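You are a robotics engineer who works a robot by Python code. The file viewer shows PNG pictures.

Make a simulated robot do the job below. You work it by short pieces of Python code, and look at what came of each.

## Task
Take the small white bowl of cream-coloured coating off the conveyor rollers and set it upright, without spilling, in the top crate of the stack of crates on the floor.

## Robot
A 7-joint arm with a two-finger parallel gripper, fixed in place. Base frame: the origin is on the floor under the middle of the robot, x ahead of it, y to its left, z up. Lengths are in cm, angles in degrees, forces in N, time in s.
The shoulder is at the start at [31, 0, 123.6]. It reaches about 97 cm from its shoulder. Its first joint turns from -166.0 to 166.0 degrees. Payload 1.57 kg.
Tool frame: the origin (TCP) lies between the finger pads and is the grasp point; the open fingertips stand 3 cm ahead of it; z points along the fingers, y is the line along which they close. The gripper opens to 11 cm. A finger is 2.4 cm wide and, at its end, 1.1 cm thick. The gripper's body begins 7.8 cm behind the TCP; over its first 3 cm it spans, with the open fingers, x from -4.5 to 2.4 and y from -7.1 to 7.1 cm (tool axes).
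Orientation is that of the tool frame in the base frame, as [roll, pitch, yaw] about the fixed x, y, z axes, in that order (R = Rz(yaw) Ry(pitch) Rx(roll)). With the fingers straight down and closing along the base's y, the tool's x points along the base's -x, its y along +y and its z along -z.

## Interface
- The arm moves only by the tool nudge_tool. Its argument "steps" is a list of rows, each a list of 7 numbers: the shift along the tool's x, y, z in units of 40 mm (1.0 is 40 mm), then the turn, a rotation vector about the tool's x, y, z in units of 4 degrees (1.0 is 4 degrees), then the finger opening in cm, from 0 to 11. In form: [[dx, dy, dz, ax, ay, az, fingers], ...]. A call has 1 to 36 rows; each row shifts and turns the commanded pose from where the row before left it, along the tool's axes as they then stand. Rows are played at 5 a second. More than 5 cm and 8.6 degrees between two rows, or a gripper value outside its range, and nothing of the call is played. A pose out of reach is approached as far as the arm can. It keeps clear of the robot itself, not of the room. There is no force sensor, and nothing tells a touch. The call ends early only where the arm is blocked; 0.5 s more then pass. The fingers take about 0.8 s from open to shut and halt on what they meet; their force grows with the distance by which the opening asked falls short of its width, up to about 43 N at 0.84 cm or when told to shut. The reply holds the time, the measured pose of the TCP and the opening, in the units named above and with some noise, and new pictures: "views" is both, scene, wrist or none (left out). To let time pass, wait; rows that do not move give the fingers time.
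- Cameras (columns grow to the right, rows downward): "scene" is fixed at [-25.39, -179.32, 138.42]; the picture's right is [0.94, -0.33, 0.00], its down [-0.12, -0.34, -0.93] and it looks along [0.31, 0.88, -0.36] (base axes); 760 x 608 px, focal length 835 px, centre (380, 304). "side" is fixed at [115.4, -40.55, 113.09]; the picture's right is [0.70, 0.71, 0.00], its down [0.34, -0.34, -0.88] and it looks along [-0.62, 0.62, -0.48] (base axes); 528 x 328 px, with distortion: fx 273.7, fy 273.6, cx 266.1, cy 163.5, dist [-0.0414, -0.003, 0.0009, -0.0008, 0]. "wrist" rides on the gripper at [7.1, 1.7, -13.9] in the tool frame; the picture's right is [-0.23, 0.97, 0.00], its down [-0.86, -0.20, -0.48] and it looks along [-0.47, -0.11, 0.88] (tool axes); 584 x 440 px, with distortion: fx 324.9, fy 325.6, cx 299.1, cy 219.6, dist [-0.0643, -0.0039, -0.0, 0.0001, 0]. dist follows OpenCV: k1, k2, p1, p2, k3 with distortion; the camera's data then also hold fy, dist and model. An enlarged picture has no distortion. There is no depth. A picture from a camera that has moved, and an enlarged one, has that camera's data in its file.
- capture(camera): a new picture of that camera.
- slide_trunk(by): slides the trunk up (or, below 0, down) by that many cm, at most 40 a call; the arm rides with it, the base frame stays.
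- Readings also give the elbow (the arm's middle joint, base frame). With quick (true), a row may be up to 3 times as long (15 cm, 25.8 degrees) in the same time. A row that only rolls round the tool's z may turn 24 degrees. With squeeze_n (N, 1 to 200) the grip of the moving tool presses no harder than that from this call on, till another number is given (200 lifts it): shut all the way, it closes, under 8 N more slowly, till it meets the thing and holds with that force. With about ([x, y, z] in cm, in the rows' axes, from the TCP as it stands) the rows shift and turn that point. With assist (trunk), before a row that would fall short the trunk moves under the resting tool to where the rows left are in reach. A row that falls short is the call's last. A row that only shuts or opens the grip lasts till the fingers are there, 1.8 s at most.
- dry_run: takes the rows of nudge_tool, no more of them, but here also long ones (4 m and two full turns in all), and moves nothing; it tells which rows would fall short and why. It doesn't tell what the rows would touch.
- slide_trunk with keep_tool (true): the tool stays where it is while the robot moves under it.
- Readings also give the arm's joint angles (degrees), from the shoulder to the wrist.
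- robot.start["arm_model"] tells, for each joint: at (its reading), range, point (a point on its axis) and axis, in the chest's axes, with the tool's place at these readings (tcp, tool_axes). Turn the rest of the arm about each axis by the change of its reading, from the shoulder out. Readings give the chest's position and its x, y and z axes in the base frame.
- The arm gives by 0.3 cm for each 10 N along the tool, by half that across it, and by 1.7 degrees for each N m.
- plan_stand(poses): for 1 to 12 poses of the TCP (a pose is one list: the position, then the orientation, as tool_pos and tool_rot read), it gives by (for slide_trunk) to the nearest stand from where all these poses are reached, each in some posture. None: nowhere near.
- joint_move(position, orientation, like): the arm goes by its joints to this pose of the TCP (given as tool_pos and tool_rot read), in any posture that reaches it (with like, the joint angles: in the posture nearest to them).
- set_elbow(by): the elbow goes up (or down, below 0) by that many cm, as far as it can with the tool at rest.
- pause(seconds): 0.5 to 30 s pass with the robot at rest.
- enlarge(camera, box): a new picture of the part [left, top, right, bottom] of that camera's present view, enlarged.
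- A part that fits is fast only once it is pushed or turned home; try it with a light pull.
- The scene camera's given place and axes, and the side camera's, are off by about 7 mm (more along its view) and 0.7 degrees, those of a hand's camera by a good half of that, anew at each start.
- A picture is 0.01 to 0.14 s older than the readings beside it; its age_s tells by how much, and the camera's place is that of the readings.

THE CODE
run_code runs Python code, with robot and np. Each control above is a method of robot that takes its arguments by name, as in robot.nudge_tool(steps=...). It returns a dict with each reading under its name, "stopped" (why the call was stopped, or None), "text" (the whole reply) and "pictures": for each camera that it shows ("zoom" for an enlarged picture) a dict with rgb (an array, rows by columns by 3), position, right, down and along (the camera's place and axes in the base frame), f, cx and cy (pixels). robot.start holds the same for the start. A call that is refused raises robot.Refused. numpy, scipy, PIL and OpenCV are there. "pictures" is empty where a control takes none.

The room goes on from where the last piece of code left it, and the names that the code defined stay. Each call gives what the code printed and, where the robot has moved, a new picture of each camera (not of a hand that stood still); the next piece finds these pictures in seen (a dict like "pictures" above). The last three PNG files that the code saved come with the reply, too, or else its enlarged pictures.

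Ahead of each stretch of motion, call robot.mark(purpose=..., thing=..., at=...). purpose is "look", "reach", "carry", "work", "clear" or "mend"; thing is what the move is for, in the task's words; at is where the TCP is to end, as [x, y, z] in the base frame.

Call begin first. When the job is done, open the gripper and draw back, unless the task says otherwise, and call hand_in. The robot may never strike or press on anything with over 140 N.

Request:
begin()

```text
The code runs in /workdir/runs/start0.
t: 0.0
tool_pos: [23.62, 48.0, 96.73]
tool_rot: [180.0, 0.0, 180.0]
width: 11.01
joint angles: [131.2, -83.7, 91.7, 108.2, -95.5, 93.6, -23.2]
elbow: [53.19, 30.91, 119.42]
trunk travel left (down, up): [-41.1, 19.9]
chest position: [30.96, 0.16, 123.45]
chest axes: [[1.0, 0.0, -0.0004], [0.0, 1.0, -0.0012], [0.0004, 0.0012, 1.0]]
at 0 s; pictures: scene, wrist, side
```

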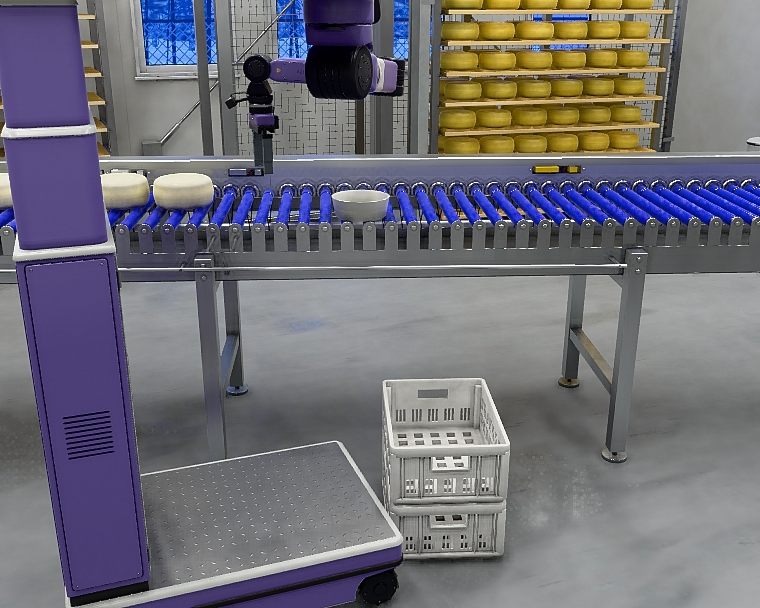

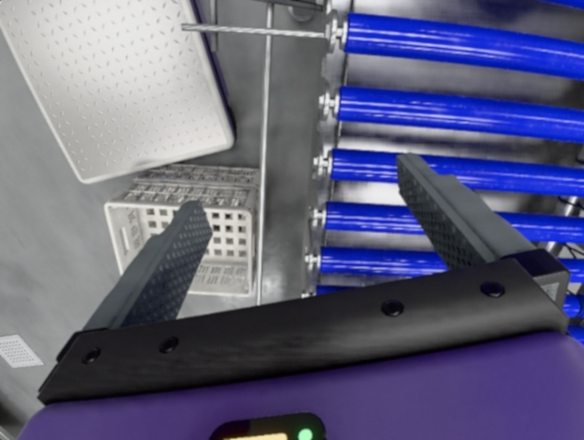

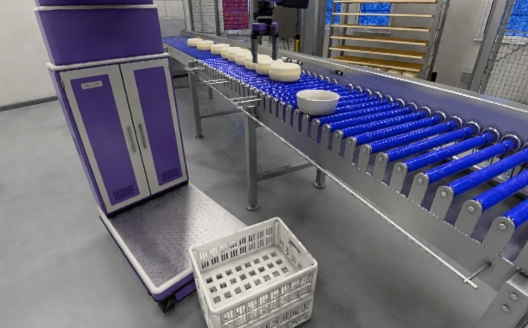

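```python
from PIL import Image
print(robot.start.keys())
print(robot.start['arm_model'])
for k,v in robot.start['pictures'].items():
    print(k,{a:b for a,b in v.items() if a!='rgb'})
z1=robot.enlarge(camera='scene',box=[310,160,410,240])
z2=robot.enlarge(camera='side',box=[280,70,360,130])
z3=robot.enlarge(camera='scene',box=[350,360,540,570])
for z in (z1,z2,z3):
    print({a:b for a,b in z['pictures']['zoom'].items() if a!='rgb'}, z['pictures']['zoom']['rgb'].shape)
```

```text
dict_keys(['stopped', 'text', 't', 'tool_pos', 'tool_rot', 'width', 'joint angles', 'elbow', 'trunk travel left (down, up)', 'chest position', 'chest axes', 'pictures', 'arm_model'])
{'at': [131.19, -83.66, 91.69, 108.22, -95.52, 93.57, -23.23], 'range': [[-164.0, 164.0], [-84.0, 124.0], [-147.0, 147.0], [2.0, 147.0], [-164.0, 164.0], [-115.0, 115.0], [-172.0, 172.0]], 'point': [[-0.05, -0.16, 10.09], [-0.04, -0.15, 0.09], [7.45, 8.41, -1.16], [22.08, 30.91, -3.97], [13.62, 38.66, -3.65], [-7.49, 47.72, -2.21], [-7.48, 47.73, -9.21]], 'axis': [[0.0004, 0.0012, -1.0], [-0.7526, 0.6585, 0.0005], [0.6545, 0.7481, -0.1093], [0.0946, 0.0625, 0.9936], [-0.9172, 0.3936, 0.0626], [-0.3945, -0.9189, -0.0015], [0.0003, 0.0015, -1.0]], 'slides': [False, False, False, False, False, False, False], 'tcp': [-7.48, 47.75, -26.51], 'tool_axes': [[-1.0, 0.0001, -0.0003], [0.0001, 1.0, 0.0015], [0.0003, 0.0015, -1.0]]}
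scene {'position': array([ -25.39, -179.32,  138.42]), 'right': array([ 0.9439, -0.3303,  0.    ]), 'down': array([-0.1177, -0.3364, -0.9343]), 'along': array([ 0.3086,  0.8819, -0.3564]), 'f': 835.2, 'cx': 380.0, 'cy': 304.0, 'age_s': 0.053}
wrist {'position': array([ 16.44,  49.74, 110.73]), 'right': array([ 2.263e-01,  9.740e-01, -1.000e-04]), 'down': array([ 0.8551, -0.1985,  0.479 ]), 'along': array([ 0.4666, -0.1085, -0.8778]), 'f': 324.9, 'cx': 299.1, 'cy': 219.6, 'fy': 325.6, 'dist': array([-0.0643, -0.0039, -0.    ,  0.0001,  0.    ]), 'model': 'radial', 'age_s': 0.051}
side {'position': array([115.4 , -40.55, 113.09]), 'right': array([0.704 , 0.7102, 0.    ]), 'down': array([ 0.3401, -0.3371, -0.8779]), 'along': array([-0.6235,  0.618 , -0.4789]), 'f': 273.7, 'cx': 266.1, 'cy': 163.5, 'fy': 273.6, 'dist': array([-0.0414, -0.003 ,  0.0009, -0.0008,  0.    ]), 'model': 'radial', 'age_s': 0.071}
{'position': array([ -25.39, -179.32,  138.42]), 'right': array([ 0.9439, -0.3303,  0.    ]), 'down': array([-0.1177, -0.3364, -0.9343]), 'along': array([ 0.3086,  0.8819, -0.3564]), 'f': 6347.8, 'cx': 532.0, 'cy': 1094.4, 'age_s': 0.053} (608, 760, 3)
{'position': array([115.4 , -40.55, 113.09]), 'right': array([0.704 , 0.7102, 0.    ]), 'down': array([ 0.3401, -0.3371, -0.8779]), 'along': array([-0.6235,  0.618 , -0.4789]), 'f': 1469.2, 'cx': -28.4, 'cy': 508.2, 'age_s': 0.071} (328, 528, 3)
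{'position': array([ -25.39, -179.32,  138.42]), 'right': array([ 0.9439, -0.3303,  0.    ]), 'down': array([-0.1177, -0.3364, -0.9343]), 'along': array([ 0.3086,  0.8819, -0.3564]), 'f': 2418.2, 'cx': 191.8, 'cy': -162.1, 'age_s': 0.053} (608, 760, 3)
at 0 s; pictures: 002_zoom.png, 003_zoom.png, 004_zoom.png
```

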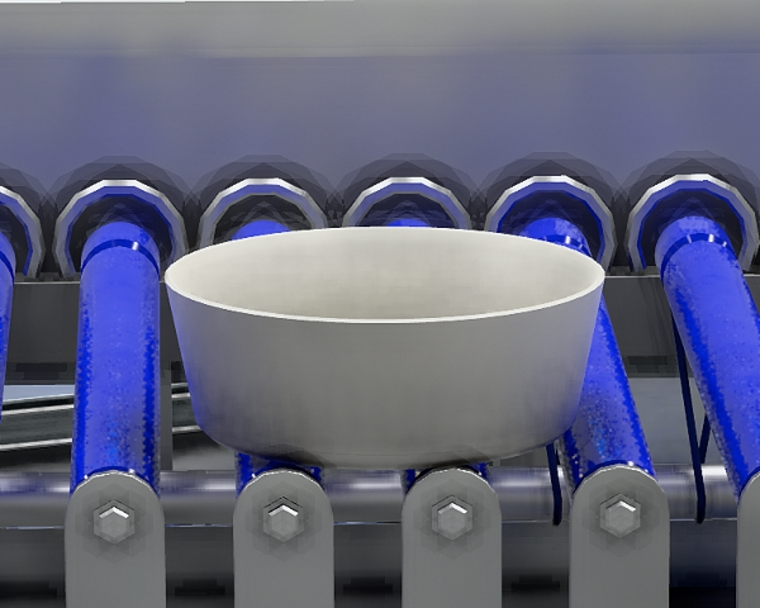

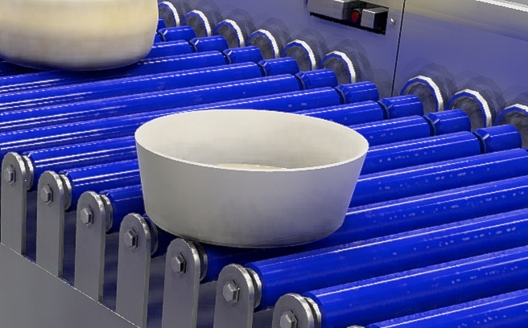

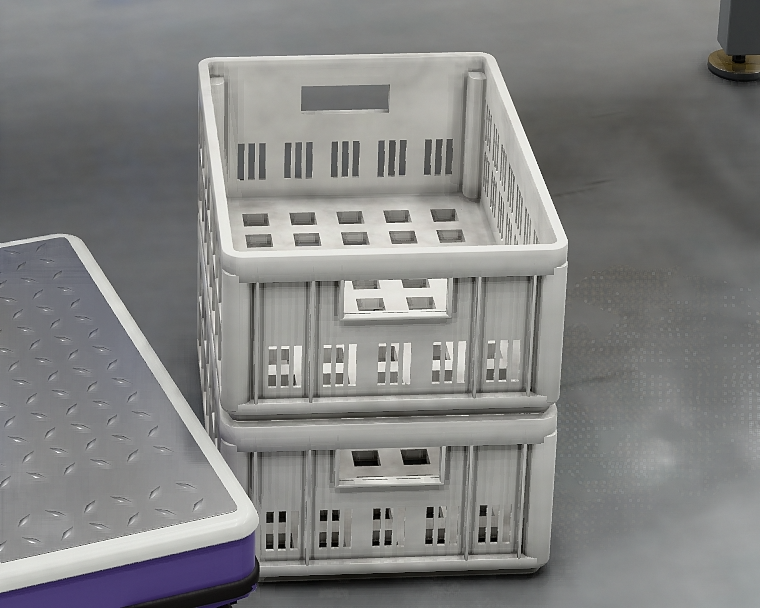

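```python
import cv2
from scipy.optimize import least_squares
from scipy.spatial.transform import Rotation as Rot
Z1=z1['pictures']['zoom'];Z2=z2['pictures']['zoom'];Z3=z3['pictures']['zoom']
def ray(c,u,v):
    fy=c.get('fy',c['f'])
    x=(u-c['cx'])/c['f'];y=(v-c['cy'])/fy
    if 'dist' in c and c['dist'] is not None:
        K=np.array([[c['f'],0,c['cx']],[0,fy,c['cy']],[0,0,1.]])
        x,y=cv2.undistortPoints(np.array([[[u,v]]],float),K,np.array(c['dist'],float))[0,0]
    d=c['along']+x*c['right']+y*c['down']
    return np.array(c['position'],float),d/np.linalg.norm(d)
def proj(c,P):
    P=np.atleast_2d(P)-c['position']
    X=np.stack([P@c['right'],P@c['down'],P@c['along']],1)
    fy=c.get('fy',c['f'])
    K=np.array([[c['f'],0,c['cx']],[0,fy,c['cy']],[0,0,1.]])
    d=np.array(c['dist'],float) if c.get('dist') is not None else np.zeros(5)
    return cv2.projectPoints(X,np.zeros(3),np.zeros(3),K,d)[0][:,0]
def onz(c,u,v,z):
    o,d=ray(c,u,v);return o+d*(z-o[2])/d[2]
def tri(obs):
    A=np.zeros((3,3));b=np.zeros(3)
    rs=[ray(*o) for o in obs]
    for o,d in rs:
        M=np.eye(3)-np.outer(d,d);A+=M;b+=M@o
    p=np.linalg.solve(A,b)
    return p,[np.linalg.norm(np.cross(p-o,d)) for o,d in rs]
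r1=[(164,275),(605,272),(385,226),(385,323),(250,237),(520,236),(250,313),(520,312)]
r2=[(134,135),(369,146),(245,110),(255,173),(180,113),(310,117),(180,161),(320,168)]
def res(p):
    out=[]
    for c,pts in((Z1,r1),(Z2,r2)):
        th=np.linspace(0,2*np.pi,2000)
        uv=proj(c,np.stack([p[0]+p[3]*np.cos(th),p[1]+p[3]*np.sin(th),p[2]+0*th],1))
        for q in pts: out.append(np.min(np.linalg.norm(uv-q,axis=1))/c['f']*np.linalg.norm(p[:3]-c['position']))
    return out
print(tri([(Z1,385,274),(Z2,251,141)]))
s=least_squares(res,[50,55,88,8]);print(s.x,np.round(s.fun,2))
z4=robot.enlarge(camera='side',box=[170,200,340,328]);Z4=z4['pictures']['zoom']
z5=robot.enlarge(camera='wrist',box=[90,150,280,310]);Z5=z5['pictures']['zoom']
z6=robot.enlarge(camera='scene',box=[200,30,420,210]);Z6=z6['pictures']['zoom']
```

```text
(array([49.96820684, 54.4206055 , 81.50644958]), [np.float64(2.059926015303545), np.float64(2.05992601530355)])
[47.46932942 52.53701901 83.04328854 11.92430889] [0.57 1.51 1.68 2.13 1.23 0.71 1.75 2.23 1.81 0.63 0.22 1.43 0.25 0.53
 2.27 1.16]
at 0 s; pictures: 005_zoom.png, 006_zoom.png, 007_zoom.png
```

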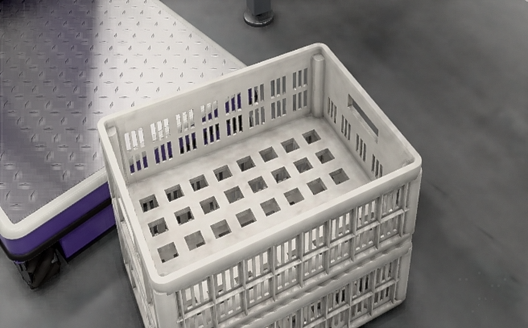

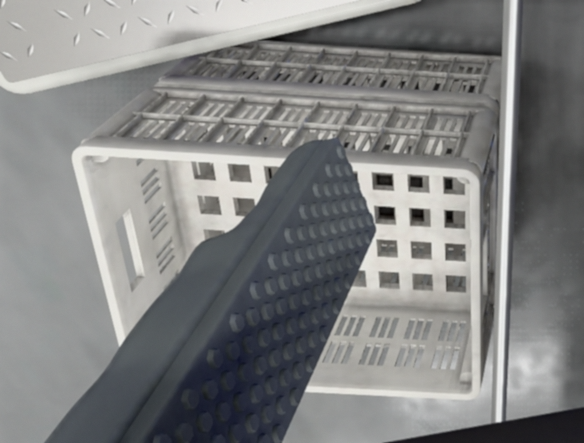

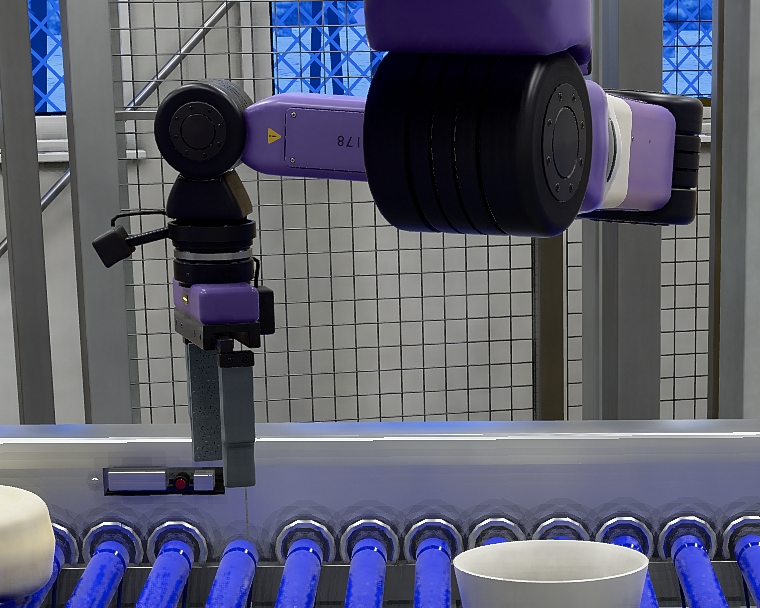

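```python
tp=np.array(robot.start['tool_pos'])
tips=np.array([tp+[0,-6.05,-3],tp+[0,6.05,-3]])
print(proj(Z6,tips))
z7=robot.enlarge(camera='side',box=[220,0,320,70]);Z7=z7['pictures']['zoom']
print(proj(Z7,tips))
W0=robot.start['pictures']['wrist']
print(proj(W0,np.array([tp+[dx,dy,-3] for dy in(-5.5,5.5) for dx in (-1.2,1.2)])))
z8=robot.enlarge(camera='wrist',box=[270,0,584,320]);Z8=z8['pictures']['zoom']
z9=robot.enlarge(camera='scene',box=[170,160,420,310]);Z9=z9['pictures']['zoom']
```

```text
[[281.82056965 445.92673959]
 [249.29094832 419.05020134]]
[[182.02711586 310.97751311]
 [270.84650734 297.08845054]]
[[199.71491268 191.75916062]
 [214.13966052 227.19781721]
 [392.50415361 149.15754699]
 [396.52630619 189.33521362]]
at 0 s; pictures: 008_zoom.png, 009_zoom.png, 010_zoom.png
```

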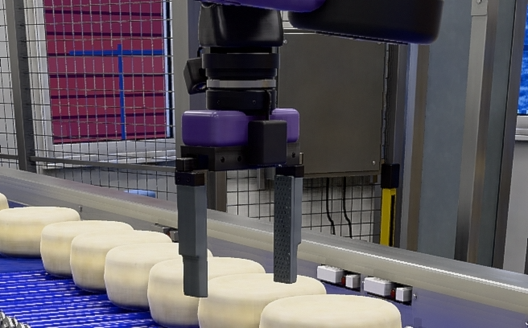

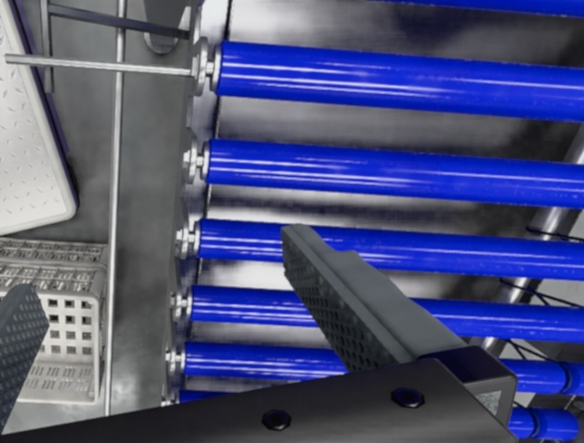

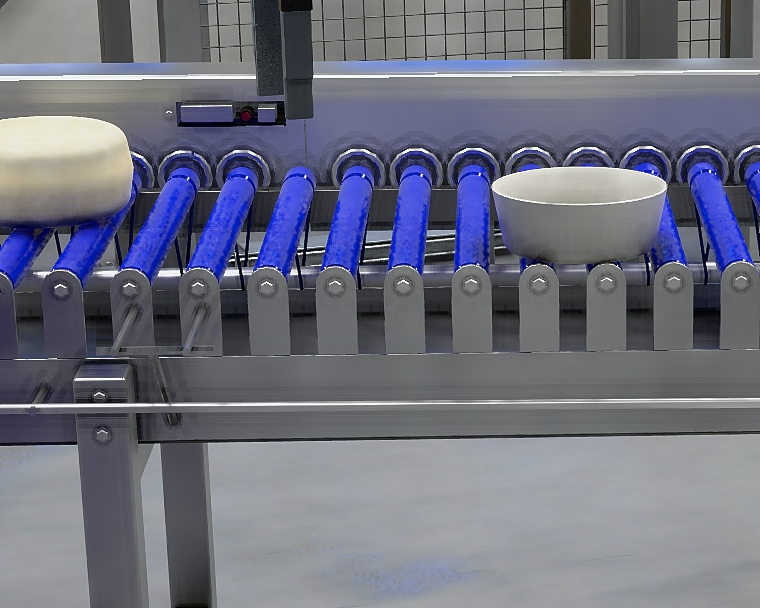

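```python
def adj(c,p):
    R=Rot.from_rotvec(np.radians(p[3:6])).as_matrix()
    o=dict(c);o['position']=np.array(c['position'])+p[:3]
    for k in('right','down','along'):o[k]=R@np.array(c[k])
    return o
def crate(p):
    cx,cy,z,a,b,t=p;R=Rot.from_euler('z',t,degrees=True).as_matrix()
    return np.array([[cx,cy,z]])+np.array([[-a,b,0],[a,b,0],[a,-b,0],[-a,-b,0]])@R.T
TH=np.linspace(0,2*np.pi,720)
def circ(b): return np.stack([b[0]+b[3]*np.cos(TH),b[1]+b[3]*np.sin(TH),b[2]+0*TH],1)
def cdist(c,b,pts):
    uv=proj(c,circ(b));out=[]
    cen=uv.mean(0)
    for q in pts:
        i=np.argmin(np.linalg.norm(uv[:-1]-q,axis=1));t=uv[i+1]-uv[i];n=np.array([t[1],-t[0]])/np.linalg.norm(t)
        if n@(uv[i]-cen)<0:n=-n
        out.append((q-uv[i])@n)
    return np.array(out)
def res(p):
    sc,si,wr,cr,b=p[:6],p[6:12],p[12:18],p[18:24],p[24:28]
    o=[sc[:3]/.7,sc[3:]/.6,si[:3]/.7,si[3:]/.6,wr[:3]/.35,wr[3:]/.35]
    o.append(((proj(adj(Z6,sc),tips)-[(240,487),(207,461)])/2).ravel())
    o.append(((proj(adj(Z7,si),tips)-[(196,297),(285,283)])/2).ravel())
    C=crate(cr)
    o.append(((proj(adj(Z3,sc),C)-[(204,61),(487,55),(563,247),(228,256)])/3).ravel())
    o.append(((proj(adj(Z4,si),C)-[(322,47),(417,163),(160,283),(104,122)])/3).ravel())
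    o.append(((proj(adj(Z5,wr),C[[0,1,3]])-[(477,168),(477,392),(80,150)])/4).ravel())
    o.append(cdist(adj(Z1,sc),b,r1)/1.5);o.append(cdist(adj(Z2,si),b,r2)/1.5)
    return np.concatenate(o)
p0=np.r_[np.zeros(18),[60,10,30,14,19,0],[50,54,82,8]]
s=least_squares(res,p0);P=s.x
np.set_printoptions(precision=2,suppress=True,linewidth=160)
print(P[:6],P[6:12],P[12:18]);print('crate',P[18:24]);print(crate(P[18:24]));print('bowl',P[24:]);print(s.fun)
cov=np.linalg.inv(s.jac.T@s.jac);print(np.sqrt(np.diag(cov))[18:])
```

```text
[ 0.3  -0.06 -0.11  0.77 -0.33 -0.77] [-0.11 -0.22 -0.06 -0.4  -0.36  0.5 ] [-0.   -0.01 -0.05  0.1   0.   -0.11]
crate [ 60.12   5.35  33.5   14.39  19.28 -16.98]
[[ 51.98  27.99  33.5 ]
 [ 79.51  19.58  33.5 ]
 [ 68.26 -17.29  33.5 ]
 [ 40.72  -8.88  33.5 ]]
bowl [52.36 49.16 84.06  8.51]
[ 0.42 -0.09 -0.15  1.28 -0.55 -1.29 -0.15 -0.32 -0.08 -0.67 -0.6   0.84 -0.   -0.02 -0.14  0.29  0.01 -0.31 -0.07  0.2   0.2  -0.14 -0.05 -0.   -0.05  0.06
 -0.19  0.46 -0.05  0.35 -0.38 -0.18  0.54 -0.26 -0.21 -0.62  1.12  0.18 -0.12 -0.06 -0.77 -0.14 -0.4   0.58  0.01 -0.01  0.36 -0.64  0.16  0.13 -0.19 -0.14
 -0.4  -0.34 -0.39 -0.26  0.16  0.18 -0.03  0.98  0.31 -0.15 -0.65 -0.36]
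[0.33 0.38 0.32 0.12 0.16 0.34 0.14 0.23 0.14 0.04]
at 0 s; pictures: none, as the robot has not moved
```

```python
SC,SI,WR=P[:6],P[6:12],P[12:18];B=P[24:28];CR=P[18:24]
za=robot.enlarge(camera='side',box=[292,84,344,120]);ZA=za['pictures']['zoom']
def draw(c,curves,name,scale=2):
    im=cv2.resize(np.ascontiguousarray(c['rgb']),None,fx=scale,fy=scale,interpolation=cv2.INTER_CUBIC)
    for pts,col in curves:
        uv=(proj(c,pts)+0.5)*scale-0.5
        cv2.polylines(im,[np.round(uv).astype(np.int32)],False,col,1)
    Image.fromarray(im).save(name)
# silhouettes in the scene zoom
c=adj(Z1,SC)
for u,v in [(165,280),(175,335),(187,390),(193,415),(205,434),(222,445),(604,280),(594,335),(583,390),(577,414),(568,430),(550,443)]:
    o,d=ray(c,u,v);t=((B[:2]-o[:2])@d[:2])/(d[:2]@d[:2]);q=o+t*d
    print(u,v,'r',round(np.linalg.norm(q[:2]-B[:2]),2),'z',round(q[2],2))
cur=[(circ(B),(255,0,0)),(circ([B[0],B[1],78.2,7.2]),(0,255,0)),(circ([B[0],B[1],77.5,6.3]),(255,255,0))]
draw(c,cur,'a.png');draw(adj(ZA,SI),cur,'b.png')
Image.fromarray(cv2.resize(ZA['rgb'],None,fx=2,fy=2,interpolation=cv2.INTER_CUBIC)).save('c.png')
```

```text
165 280 r 8.48 z 83.89
175 335 r 8.14 z 81.72
187 390 r 7.71 z 79.53
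193 415 r 7.5 z 78.53
205 434 r 7.04 z 77.77
222 445 r 6.39 z 77.32
604 280 r 8.47 z 83.81
594 335 r 8.09 z 81.64
583 390 r 7.67 z 79.46
577 414 r 7.44 z 78.5
568 430 r 7.1 z 77.86
550 443 r 6.4 z 77.33
at 0 s; pictures: a.png, b.png, c.png
```

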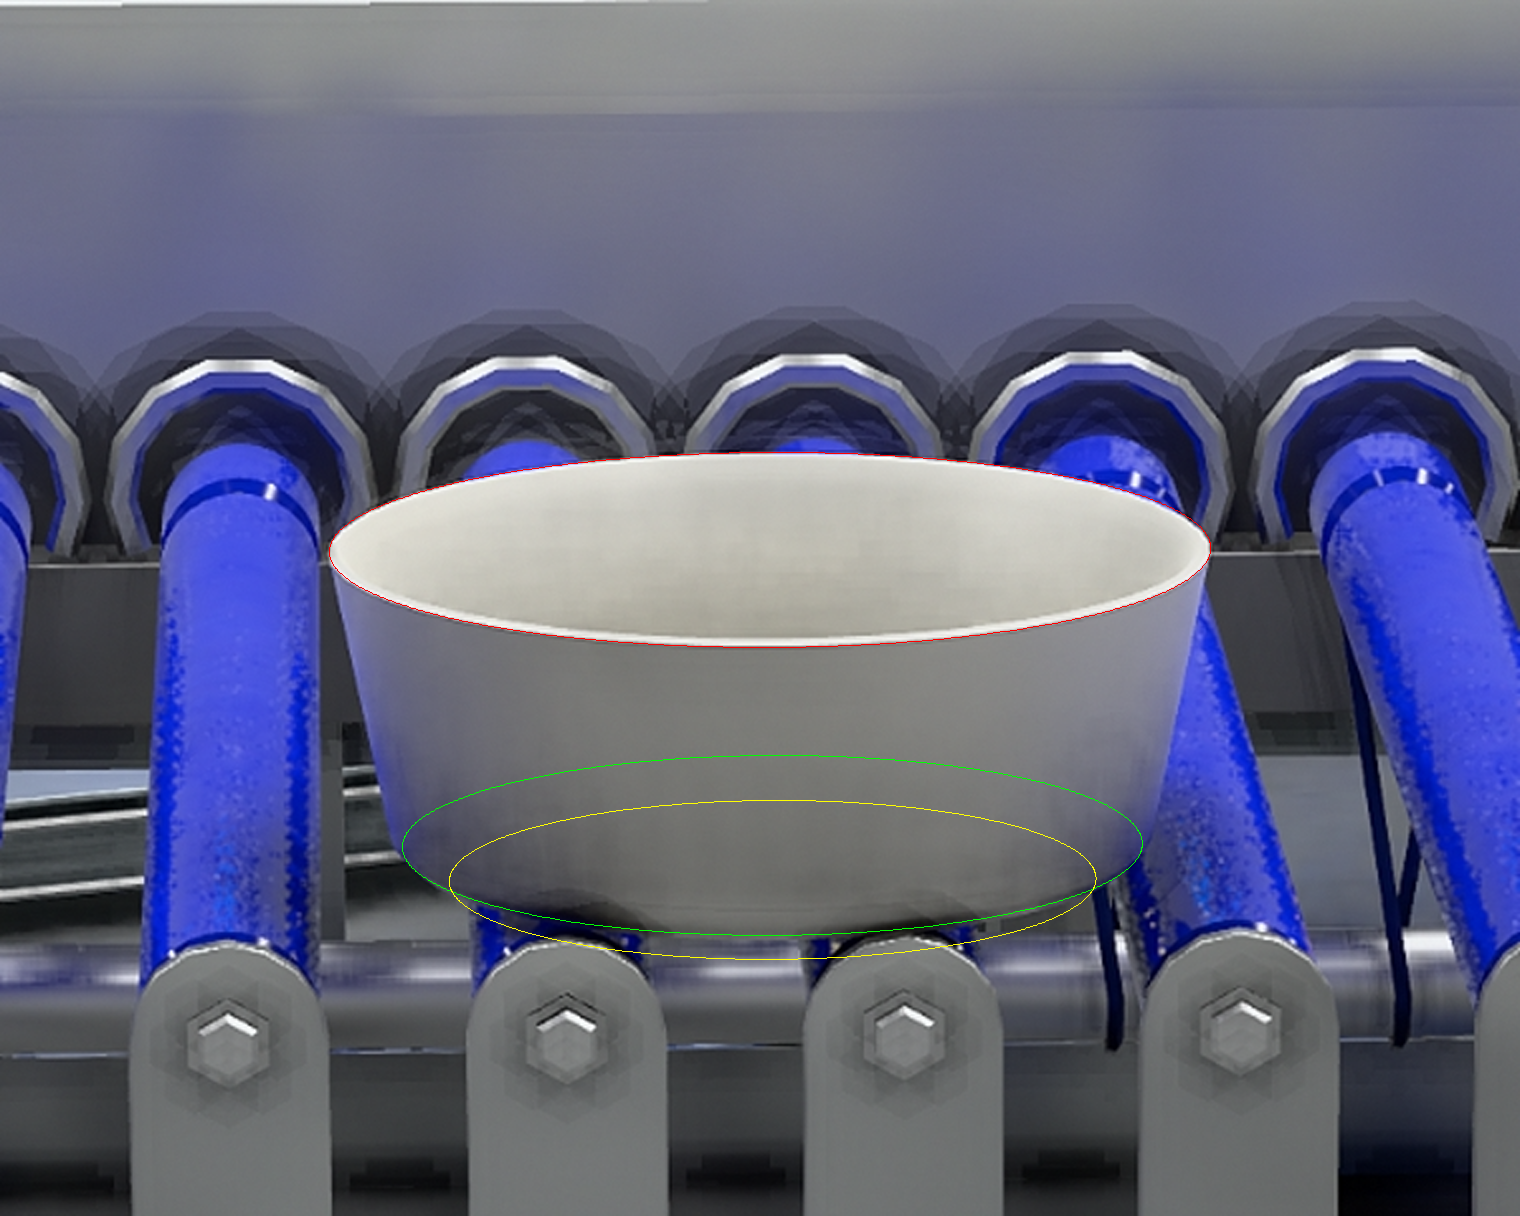

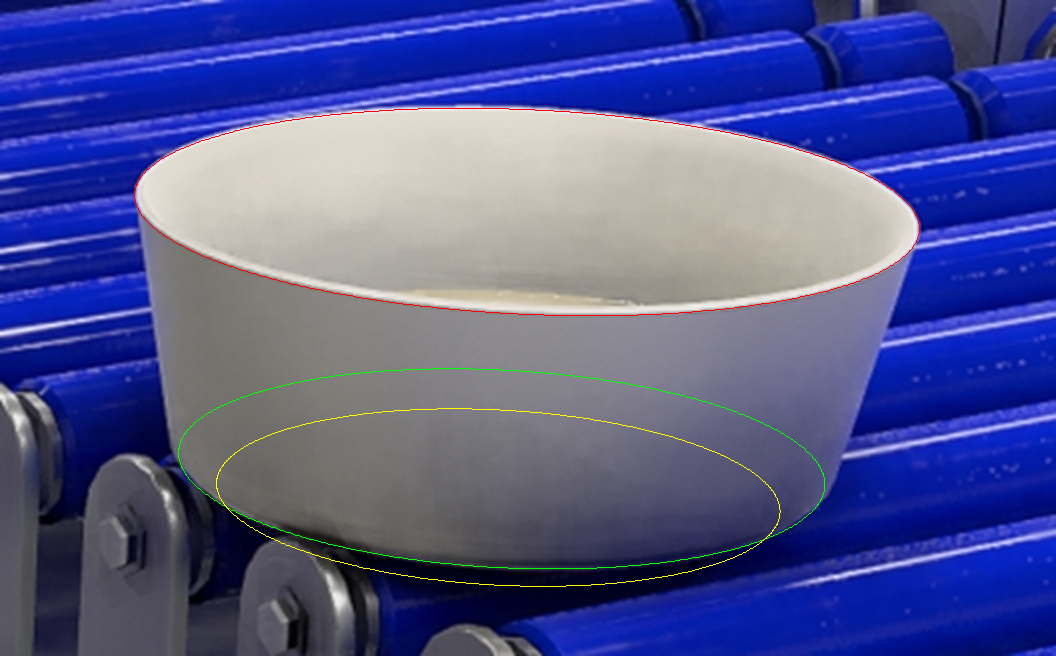

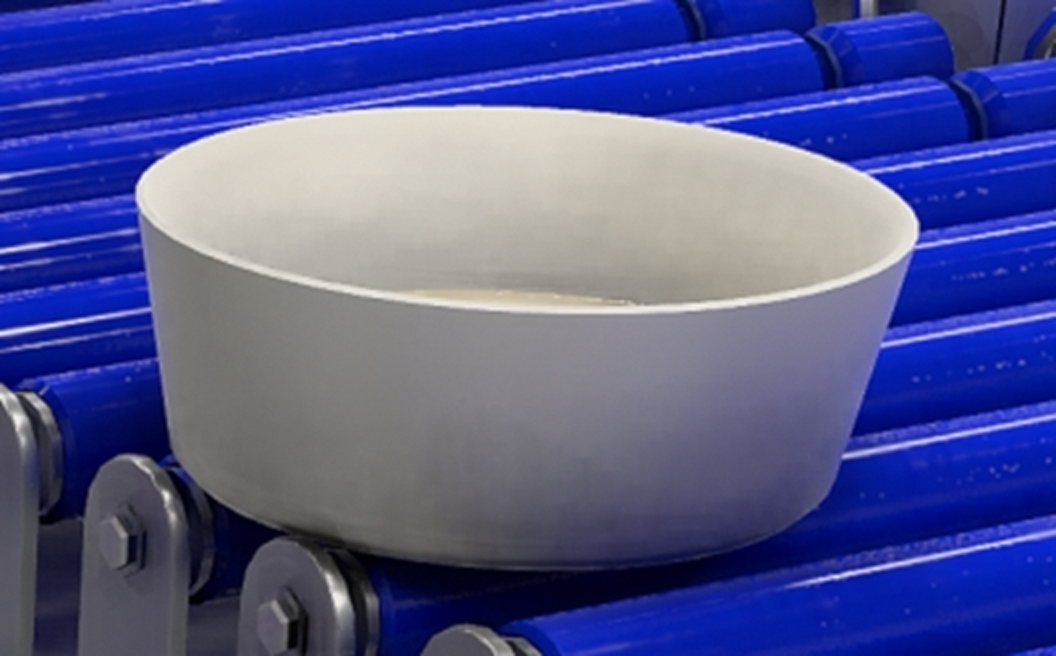

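```python
c=adj(ZA,SI)
o,d=ray(c,505/2,289/2)
for z in np.arange(78.4,80.5,0.4):
    q=o+d*(z-o[2])/d[2];print(round(z,1),np.linalg.norm(q[:2]-B[:2]).round(2))
# crate floor
zb=robot.enlarge(camera='side',box=[185,212,325,310]);ZB=zb['pictures']['zoom']
zc=robot.enlarge(camera='scene',box=[375,370,520,490]);ZC=zc['pictures']['zoom']
def rect(z,a,b):
    C=crate([CR[0],CR[1],z,a,b,CR[5]]);return np.vstack([C,C[:1]])
cur=[(rect(CR[2],CR[3],CR[4]),(255,0,0)),(rect(18,13.9,18.8),(0,200,0))]
draw(adj(ZB,SI),cur,'a.png');draw(adj(ZC,SC),cur,'b.png');draw(adj(Z5,WR),cur,'c.png')
# conveyor brackets (bolts) and pull rod
c9=adj(Z9,SC);c2=adj(Z2,SI);c1=adj(Z1,SC)
for a,b in [((114,520),(83,216)),((284,520),(130,239)),((453,519),(178,264)),((622,517),(231,293))]:
    print(tri([(c1,*a),(c2,*b)]))
```

```text
78.4 13.33
78.8 11.91
79.2 10.49
79.6 9.07
80.0 7.65
80.4 6.22
(array([40.04, 44.89, 76.35]), [np.float64(0.04990809239661813), np.float64(0.049908092396633824)])
(array([46.27, 43.32, 76.26]), [np.float64(0.02333177384321009), np.float64(0.023331773843201675)])
(array([52.4 , 41.48, 76.24]), [np.float64(0.06520880179518795), np.float64(0.0652088017951755)])
(array([58.58, 39.66, 76.2 ]), [np.float64(0.03886596348602433), np.float64(0.03886596348602373)])
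at 0 s; pictures: a.png, b.png, c.png
```

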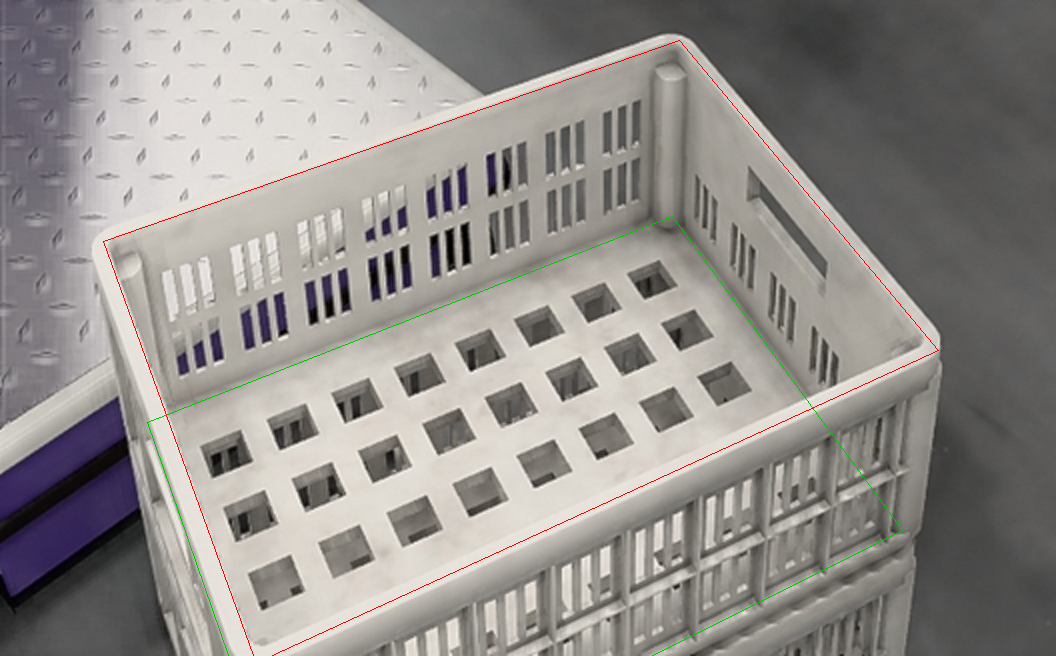

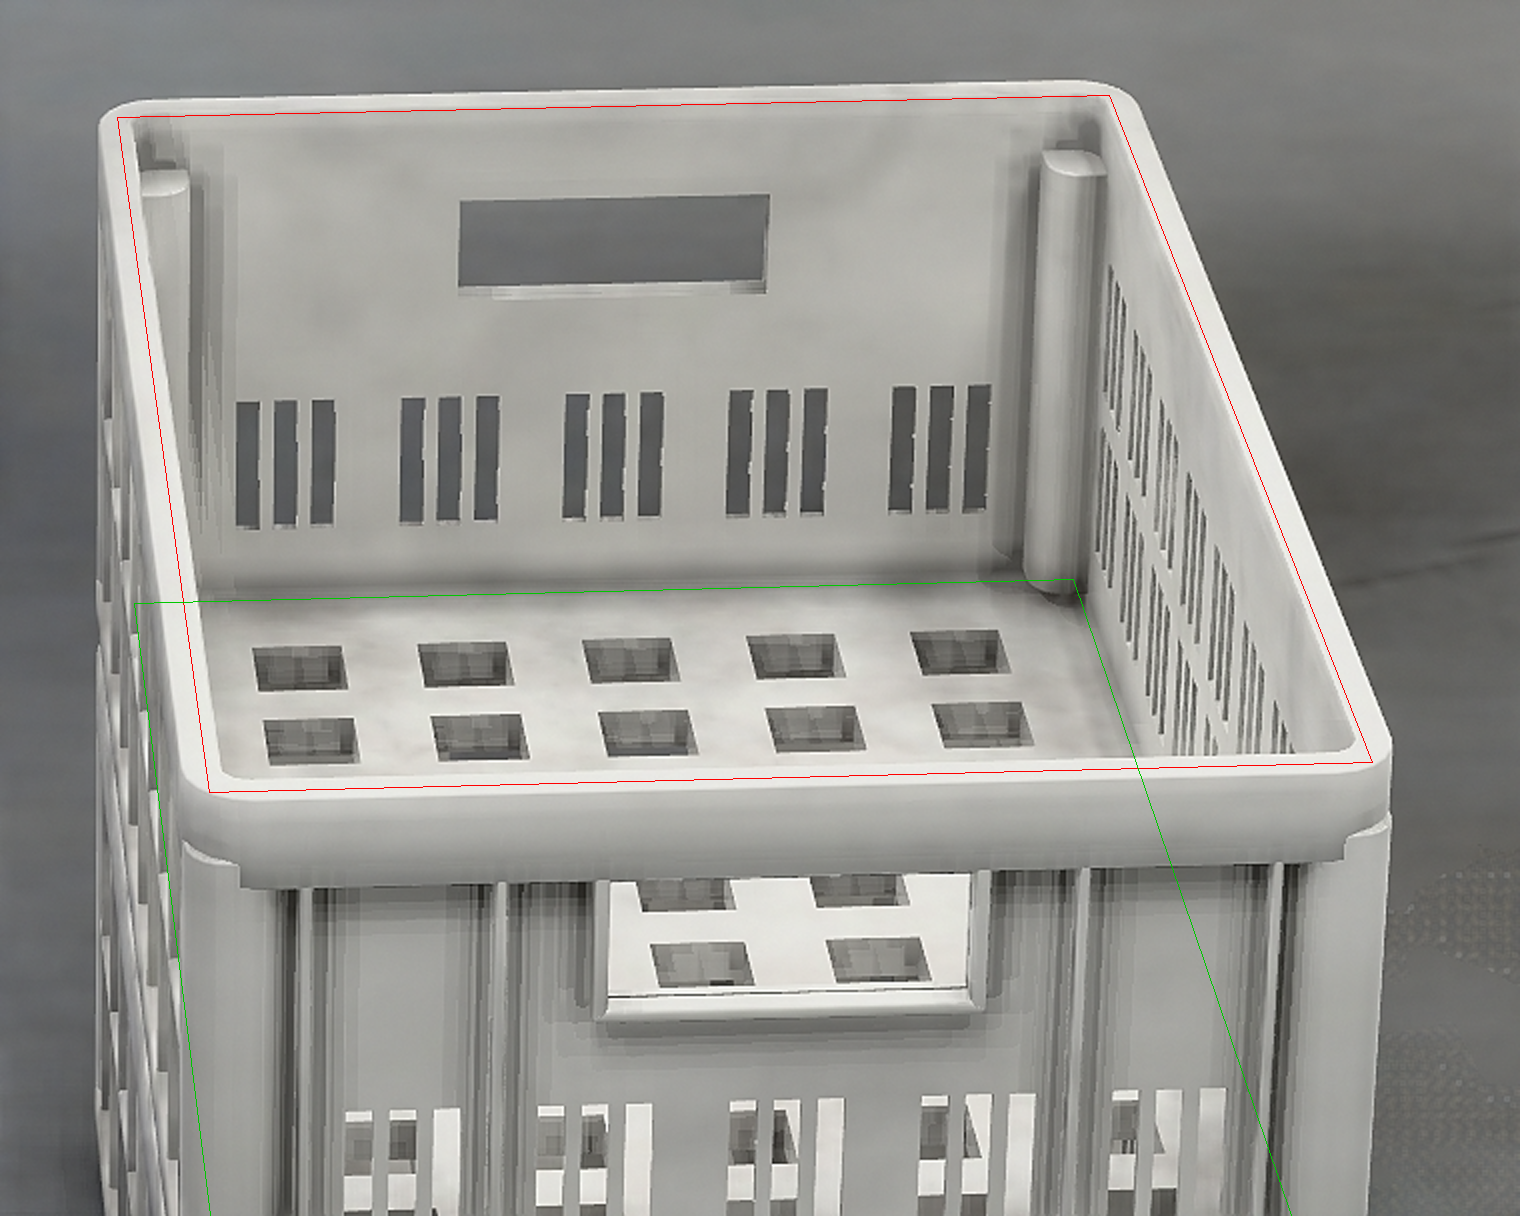

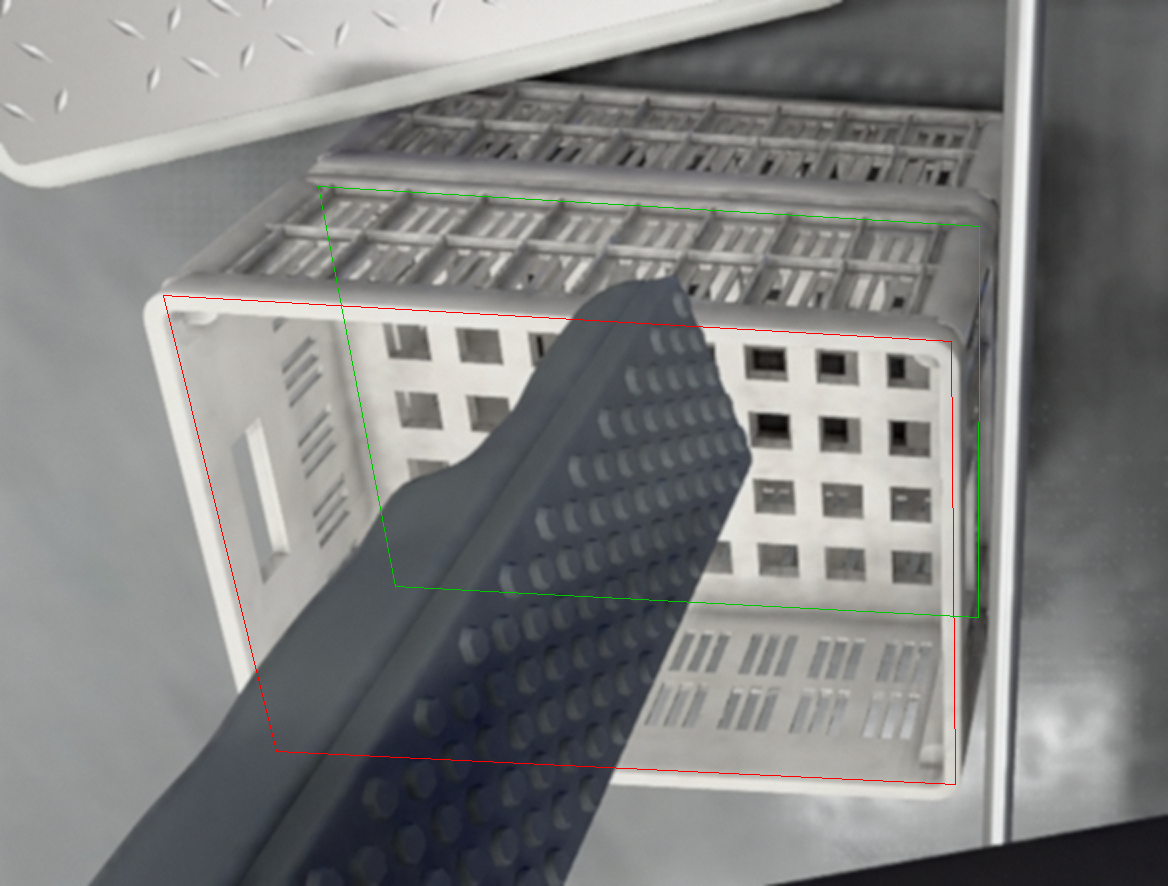

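```python
cb,cc,cw=adj(ZB,SI),adj(ZC,SC),adj(Z5,WR)
h=lambda p:((p[0]+.5)/2-.5,(p[1]+.5)/2-.5)
for a,b,w in [((652,279),(300,668),None),((686,330),(466,664),(908,372)),((724,383),(631,660),(910,438)),((596,302),(311,741),None),((630,354),(480,737),(838,367)),((666,409),(648,733),(840,433))]:
    obs=[(cb,*h(a)),(cc,*h(b))]
    print(tri(obs)[0], tri(obs+[(cw,*h(w))]) if w else '')
# pull rod along the conveyor
SCN=adj(robot.start['pictures']['scene'],SC);SID=adj(robot.start['pictures']['side'],SI)
print('rod end',tri([(SCN,622,265),(SID,467,281)]))
AM=robot.start['arm_model']
def fk(q,chest):
    T=np.eye(4);pts=[]
    for i in range(7):
        a=np.array(AM['axis'][i]);a/=np.linalg.norm(a);p=np.array(AM['point'][i])
        pts.append(T[:3,:3]@p+T[:3,3]+chest)
        R=Rot.from_rotvec(a*np.radians(q[i]-AM['at'][i])).as_matrix()
        M=np.eye(4);M[:3,:3]=R;M[:3,3]=p-R@p;T=T@M
    return T[:3,:3]@np.array(AM['tcp'])+T[:3,3]+chest,T[:3,:3]@np.array(AM['tool_axes']).T,np.array(pts)
print(fk(AM['at'],np.array(robot.start['chest position'])))
def Rof(rpy):return Rot.from_euler('xyz',rpy,degrees=True)
def grasp_R(az,tilt=10.5):
    # az: direction (deg) from the bowl's centre to the pinched point; tool y points inward
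    out=np.array([np.cos(np.radians(az)),np.sin(np.radians(az)),0]);t=np.radians(tilt)
    z=-out*np.sin(t)+np.array([0,0,-np.cos(t)]);y=-out*np.cos(t)+np.array([0,0,np.sin(t)])
    return Rot.from_matrix(np.stack([np.cross(y,z),y,z],1)),out
for az in(-90,-107):
    R,out=grasp_R(az);print(R.as_euler('xyz',degrees=True))
    g=np.r_[B[:2],83.6]+out*8.25;pl=np.r_[CR[:2],23.6]+out*5.25
    print(g,pl,robot.plan_stand(poses=[list(g)+list(R.as_euler('xyz',degrees=True)),list(pl)+list(R.as_euler('xyz',degrees=True))])['text'])
```

```text
[55.45 22.17 18.05] 
[60.04 20.68 18.07] (array([60.17, 20.57, 18.24]), [np.float64(0.0868847747917335), np.float64(0.2098285162597787), np.float64(0.2184523599885682)])
[64.65 19.34 18.04] (array([64.72, 19.24, 18.17]), [np.float64(0.10466458557874272), np.float64(0.157595806648938), np.float64(0.1326379588341933)])
[54.2  18.08 18.04] 
[58.82 16.69 18.03] (array([58.93, 16.57, 18.19]), [np.float64(0.08657203609230746), np.float64(0.1943760243043337), np.float64(0.19414444050145485)])
[63.41 15.29 18.02] (array([63.46, 15.18, 18.15]), [np.float64(0.10388948792703423), np.float64(0.13009260099070988), np.float64(0.09666039597390562)])
rod end (array([118.52,  11.8 ,  66.93]), [np.float64(0.18898680264879605), np.float64(0.18898680264880088)])
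(array([23.48, 47.91, 96.94]), array([[-1.,  0.,  0.],
       [ 0.,  1.,  0.],
       [-0.,  0., -1.]]), array([[ 30.91,   0.  , 133.54],
       [ 30.92,   0.01, 123.54],
       [ 38.41,   8.57, 122.29],
       [ 53.04,  31.07, 119.48],
       [ 44.58,  38.82, 119.8 ],
       [ 23.47,  47.88, 121.24],
       [ 23.48,  47.89, 114.24]]))
[169.5   0.  180. ]
[52.36 40.91 83.6 ] [60.12  0.1  23.6 ] by: -30.0
[169.5   0.  163. ]
[49.94 41.27 83.6 ] [58.58  0.33 23.6 ] by: -30.0
at 0 s; pictures: scene, wrist, side
```

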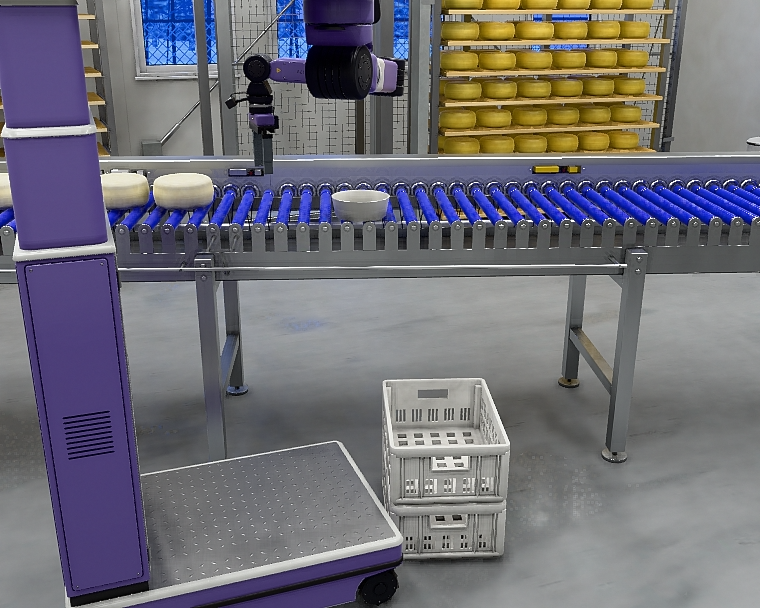

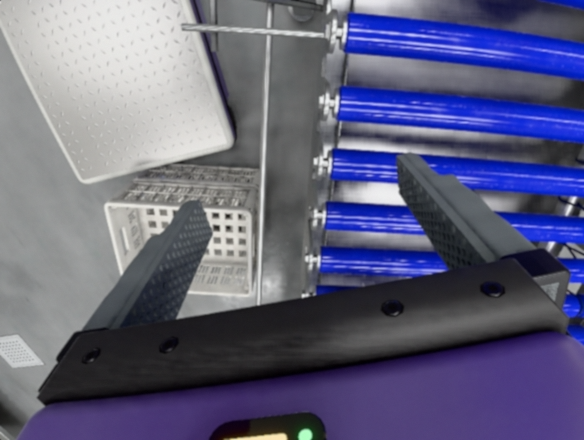

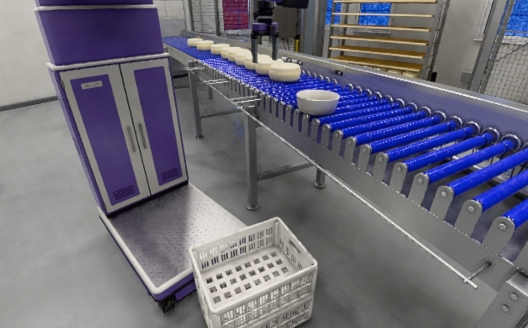

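```python
from scipy.interpolate import CubicSpline
from scipy.spatial.transform import Slerp
def mj(s):return s**3*(10-15*s+6*s*s)
def ease(s):return 0.5-0.5*np.cos(np.pi*s)
def bez(ctrl,n,prof=ease):
    ctrl=np.array(ctrl,float);from math import comb
    k=len(ctrl)-1;t=np.linspace(0,1,800)
    c=sum(comb(k,i)*(t**i*(1-t)**(k-i))[:,None]*ctrl[i] for i in range(k+1))
    L=np.r_[0,np.cumsum(np.linalg.norm(np.diff(c,axis=0),axis=1))]
    s=prof(np.arange(1,n+1)/n)
    return np.stack([np.interp(s*L[-1],L,c[:,j]) for j in range(3)],1),s
def rows_for(p0,R0,ps,Rs,ws):
    rows=[];p,R=np.array(p0,float),R0
    for q,Q,w in zip(ps,Rs,ws):
        d=R.inv().apply(q-p);a=np.degrees((R.inv()*Q).as_rotvec())
        rows.append([float(x) for x in np.r_[d/4,a/4,w]]);p,R=q,Q
    return rows
def seg(p0,R0,ctrl,R1,n,w0,w1,prof=ease):
    ps,s=bez([p0]+list(ctrl),n,prof)
    sl=Slerp([0,1],Rot.concatenate([R0,R1]))
    return rows_for(p0,R0,ps,[sl(min(x,1)) for x in s],w0+(w1-w0)*s),ps
RG,OUT=grasp_R(-107)
G=np.r_[B[:2],83.8]+OUT*8.3
PRE=G-RG.apply([0,0,7])
p0=np.array(robot.start['tool_pos']);R0=Rof(robot.start['tool_rot'])
rowsA,ps=seg(p0,R0,[[38,43,97],PRE+[-2,0,4],PRE],RG,13,11,4.5)
print(G,PRE);print(np.array(rowsA))
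rowsB,_=seg(PRE,RG,[G],RG,6,4.5,4.5)
PL=np.r_[CR[:2],23.9]+OUT*6
HI=np.r_[PL[:2],70]
rowsC,psC=seg(G,RG,[G+[0,0,14],np.r_[PL[:2],100],HI],RG,17,0,0)
print(robot.dry_run(steps=rowsA+rowsB+[[*r[:6],0] for r in seg(G,RG,[G+[0,0,14],np.r_[PL[:2],100],HI],RG,17,0,0)[0]])['text'])
print(robot.dry_run(steps=rowsA+rowsB+seg(G,RG,[G+[0,0,14],np.r_[PL[:2],100],HI],RG,8,0,0)[0]+seg(HI,RG,[PL],RG,9,0,0,lambda s:s)[0])['text'])
```

```text
[49.93 41.22 83.8 ] [49.56 40.   90.68]
[[-0.1  -0.03 -0.   -0.04 -0.01  0.06 10.91]
 [-0.29 -0.1  -0.   -0.11 -0.02  0.18 10.63]
 [-0.47 -0.15  0.   -0.18 -0.03  0.29 10.18]
 [-0.62 -0.19  0.01 -0.24 -0.04  0.38  9.6 ]
 [-0.74 -0.2   0.03 -0.28 -0.04  0.45  8.9 ]
 [-0.82 -0.19  0.06 -0.3  -0.05  0.5   8.14]
 [-0.84 -0.17  0.11 -0.31 -0.05  0.51  7.36]
 [-0.81 -0.13  0.16 -0.3  -0.05  0.5   6.6 ]
 [-0.73 -0.09  0.22 -0.28 -0.04  0.45  5.9 ]
 [-0.59 -0.06  0.27 -0.24 -0.04  0.38  5.32]
 [-0.39 -0.03  0.29 -0.18 -0.03  0.29  4.87]
 [-0.19 -0.01  0.24 -0.11 -0.02  0.18  4.59]
 [-0.05 -0.    0.09 -0.04 -0.01  0.06  4.5 ]]
would fall short: row 10, 11, 12, 13, 14, 15, 16, 17, 18, 19, 20, 21, 22, 23, 24, 25, 26, 27, 28, 29, 30, 31, 32, 33, 34, 35, 36 (row 10: joint 1, 6 at its end (1 is at the shoulder); short by 2.4 cm and 2.0 degrees; another posture of the arm reaches the last pose; with assist the robot looks for a place from which the rows are in reach)
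would fall short: row 10, 11, 12, 13, 14, 15, 16, 17, 18, 19, 20, 21, 22, 23, 24, 25, 26, 27, 28, 29, 30, 31, 32, 33, 34, 35, 36 (row 10: joint 1, 6 at its end (1 is at the shoulder); short by 2.4 cm and 2.0 degrees; the last pose is in reach with the trunk moved by -15.0 cm; with assist the robot looks for a place from which the rows are in reach)
at 0 s; pictures: scene, wrist, side
```

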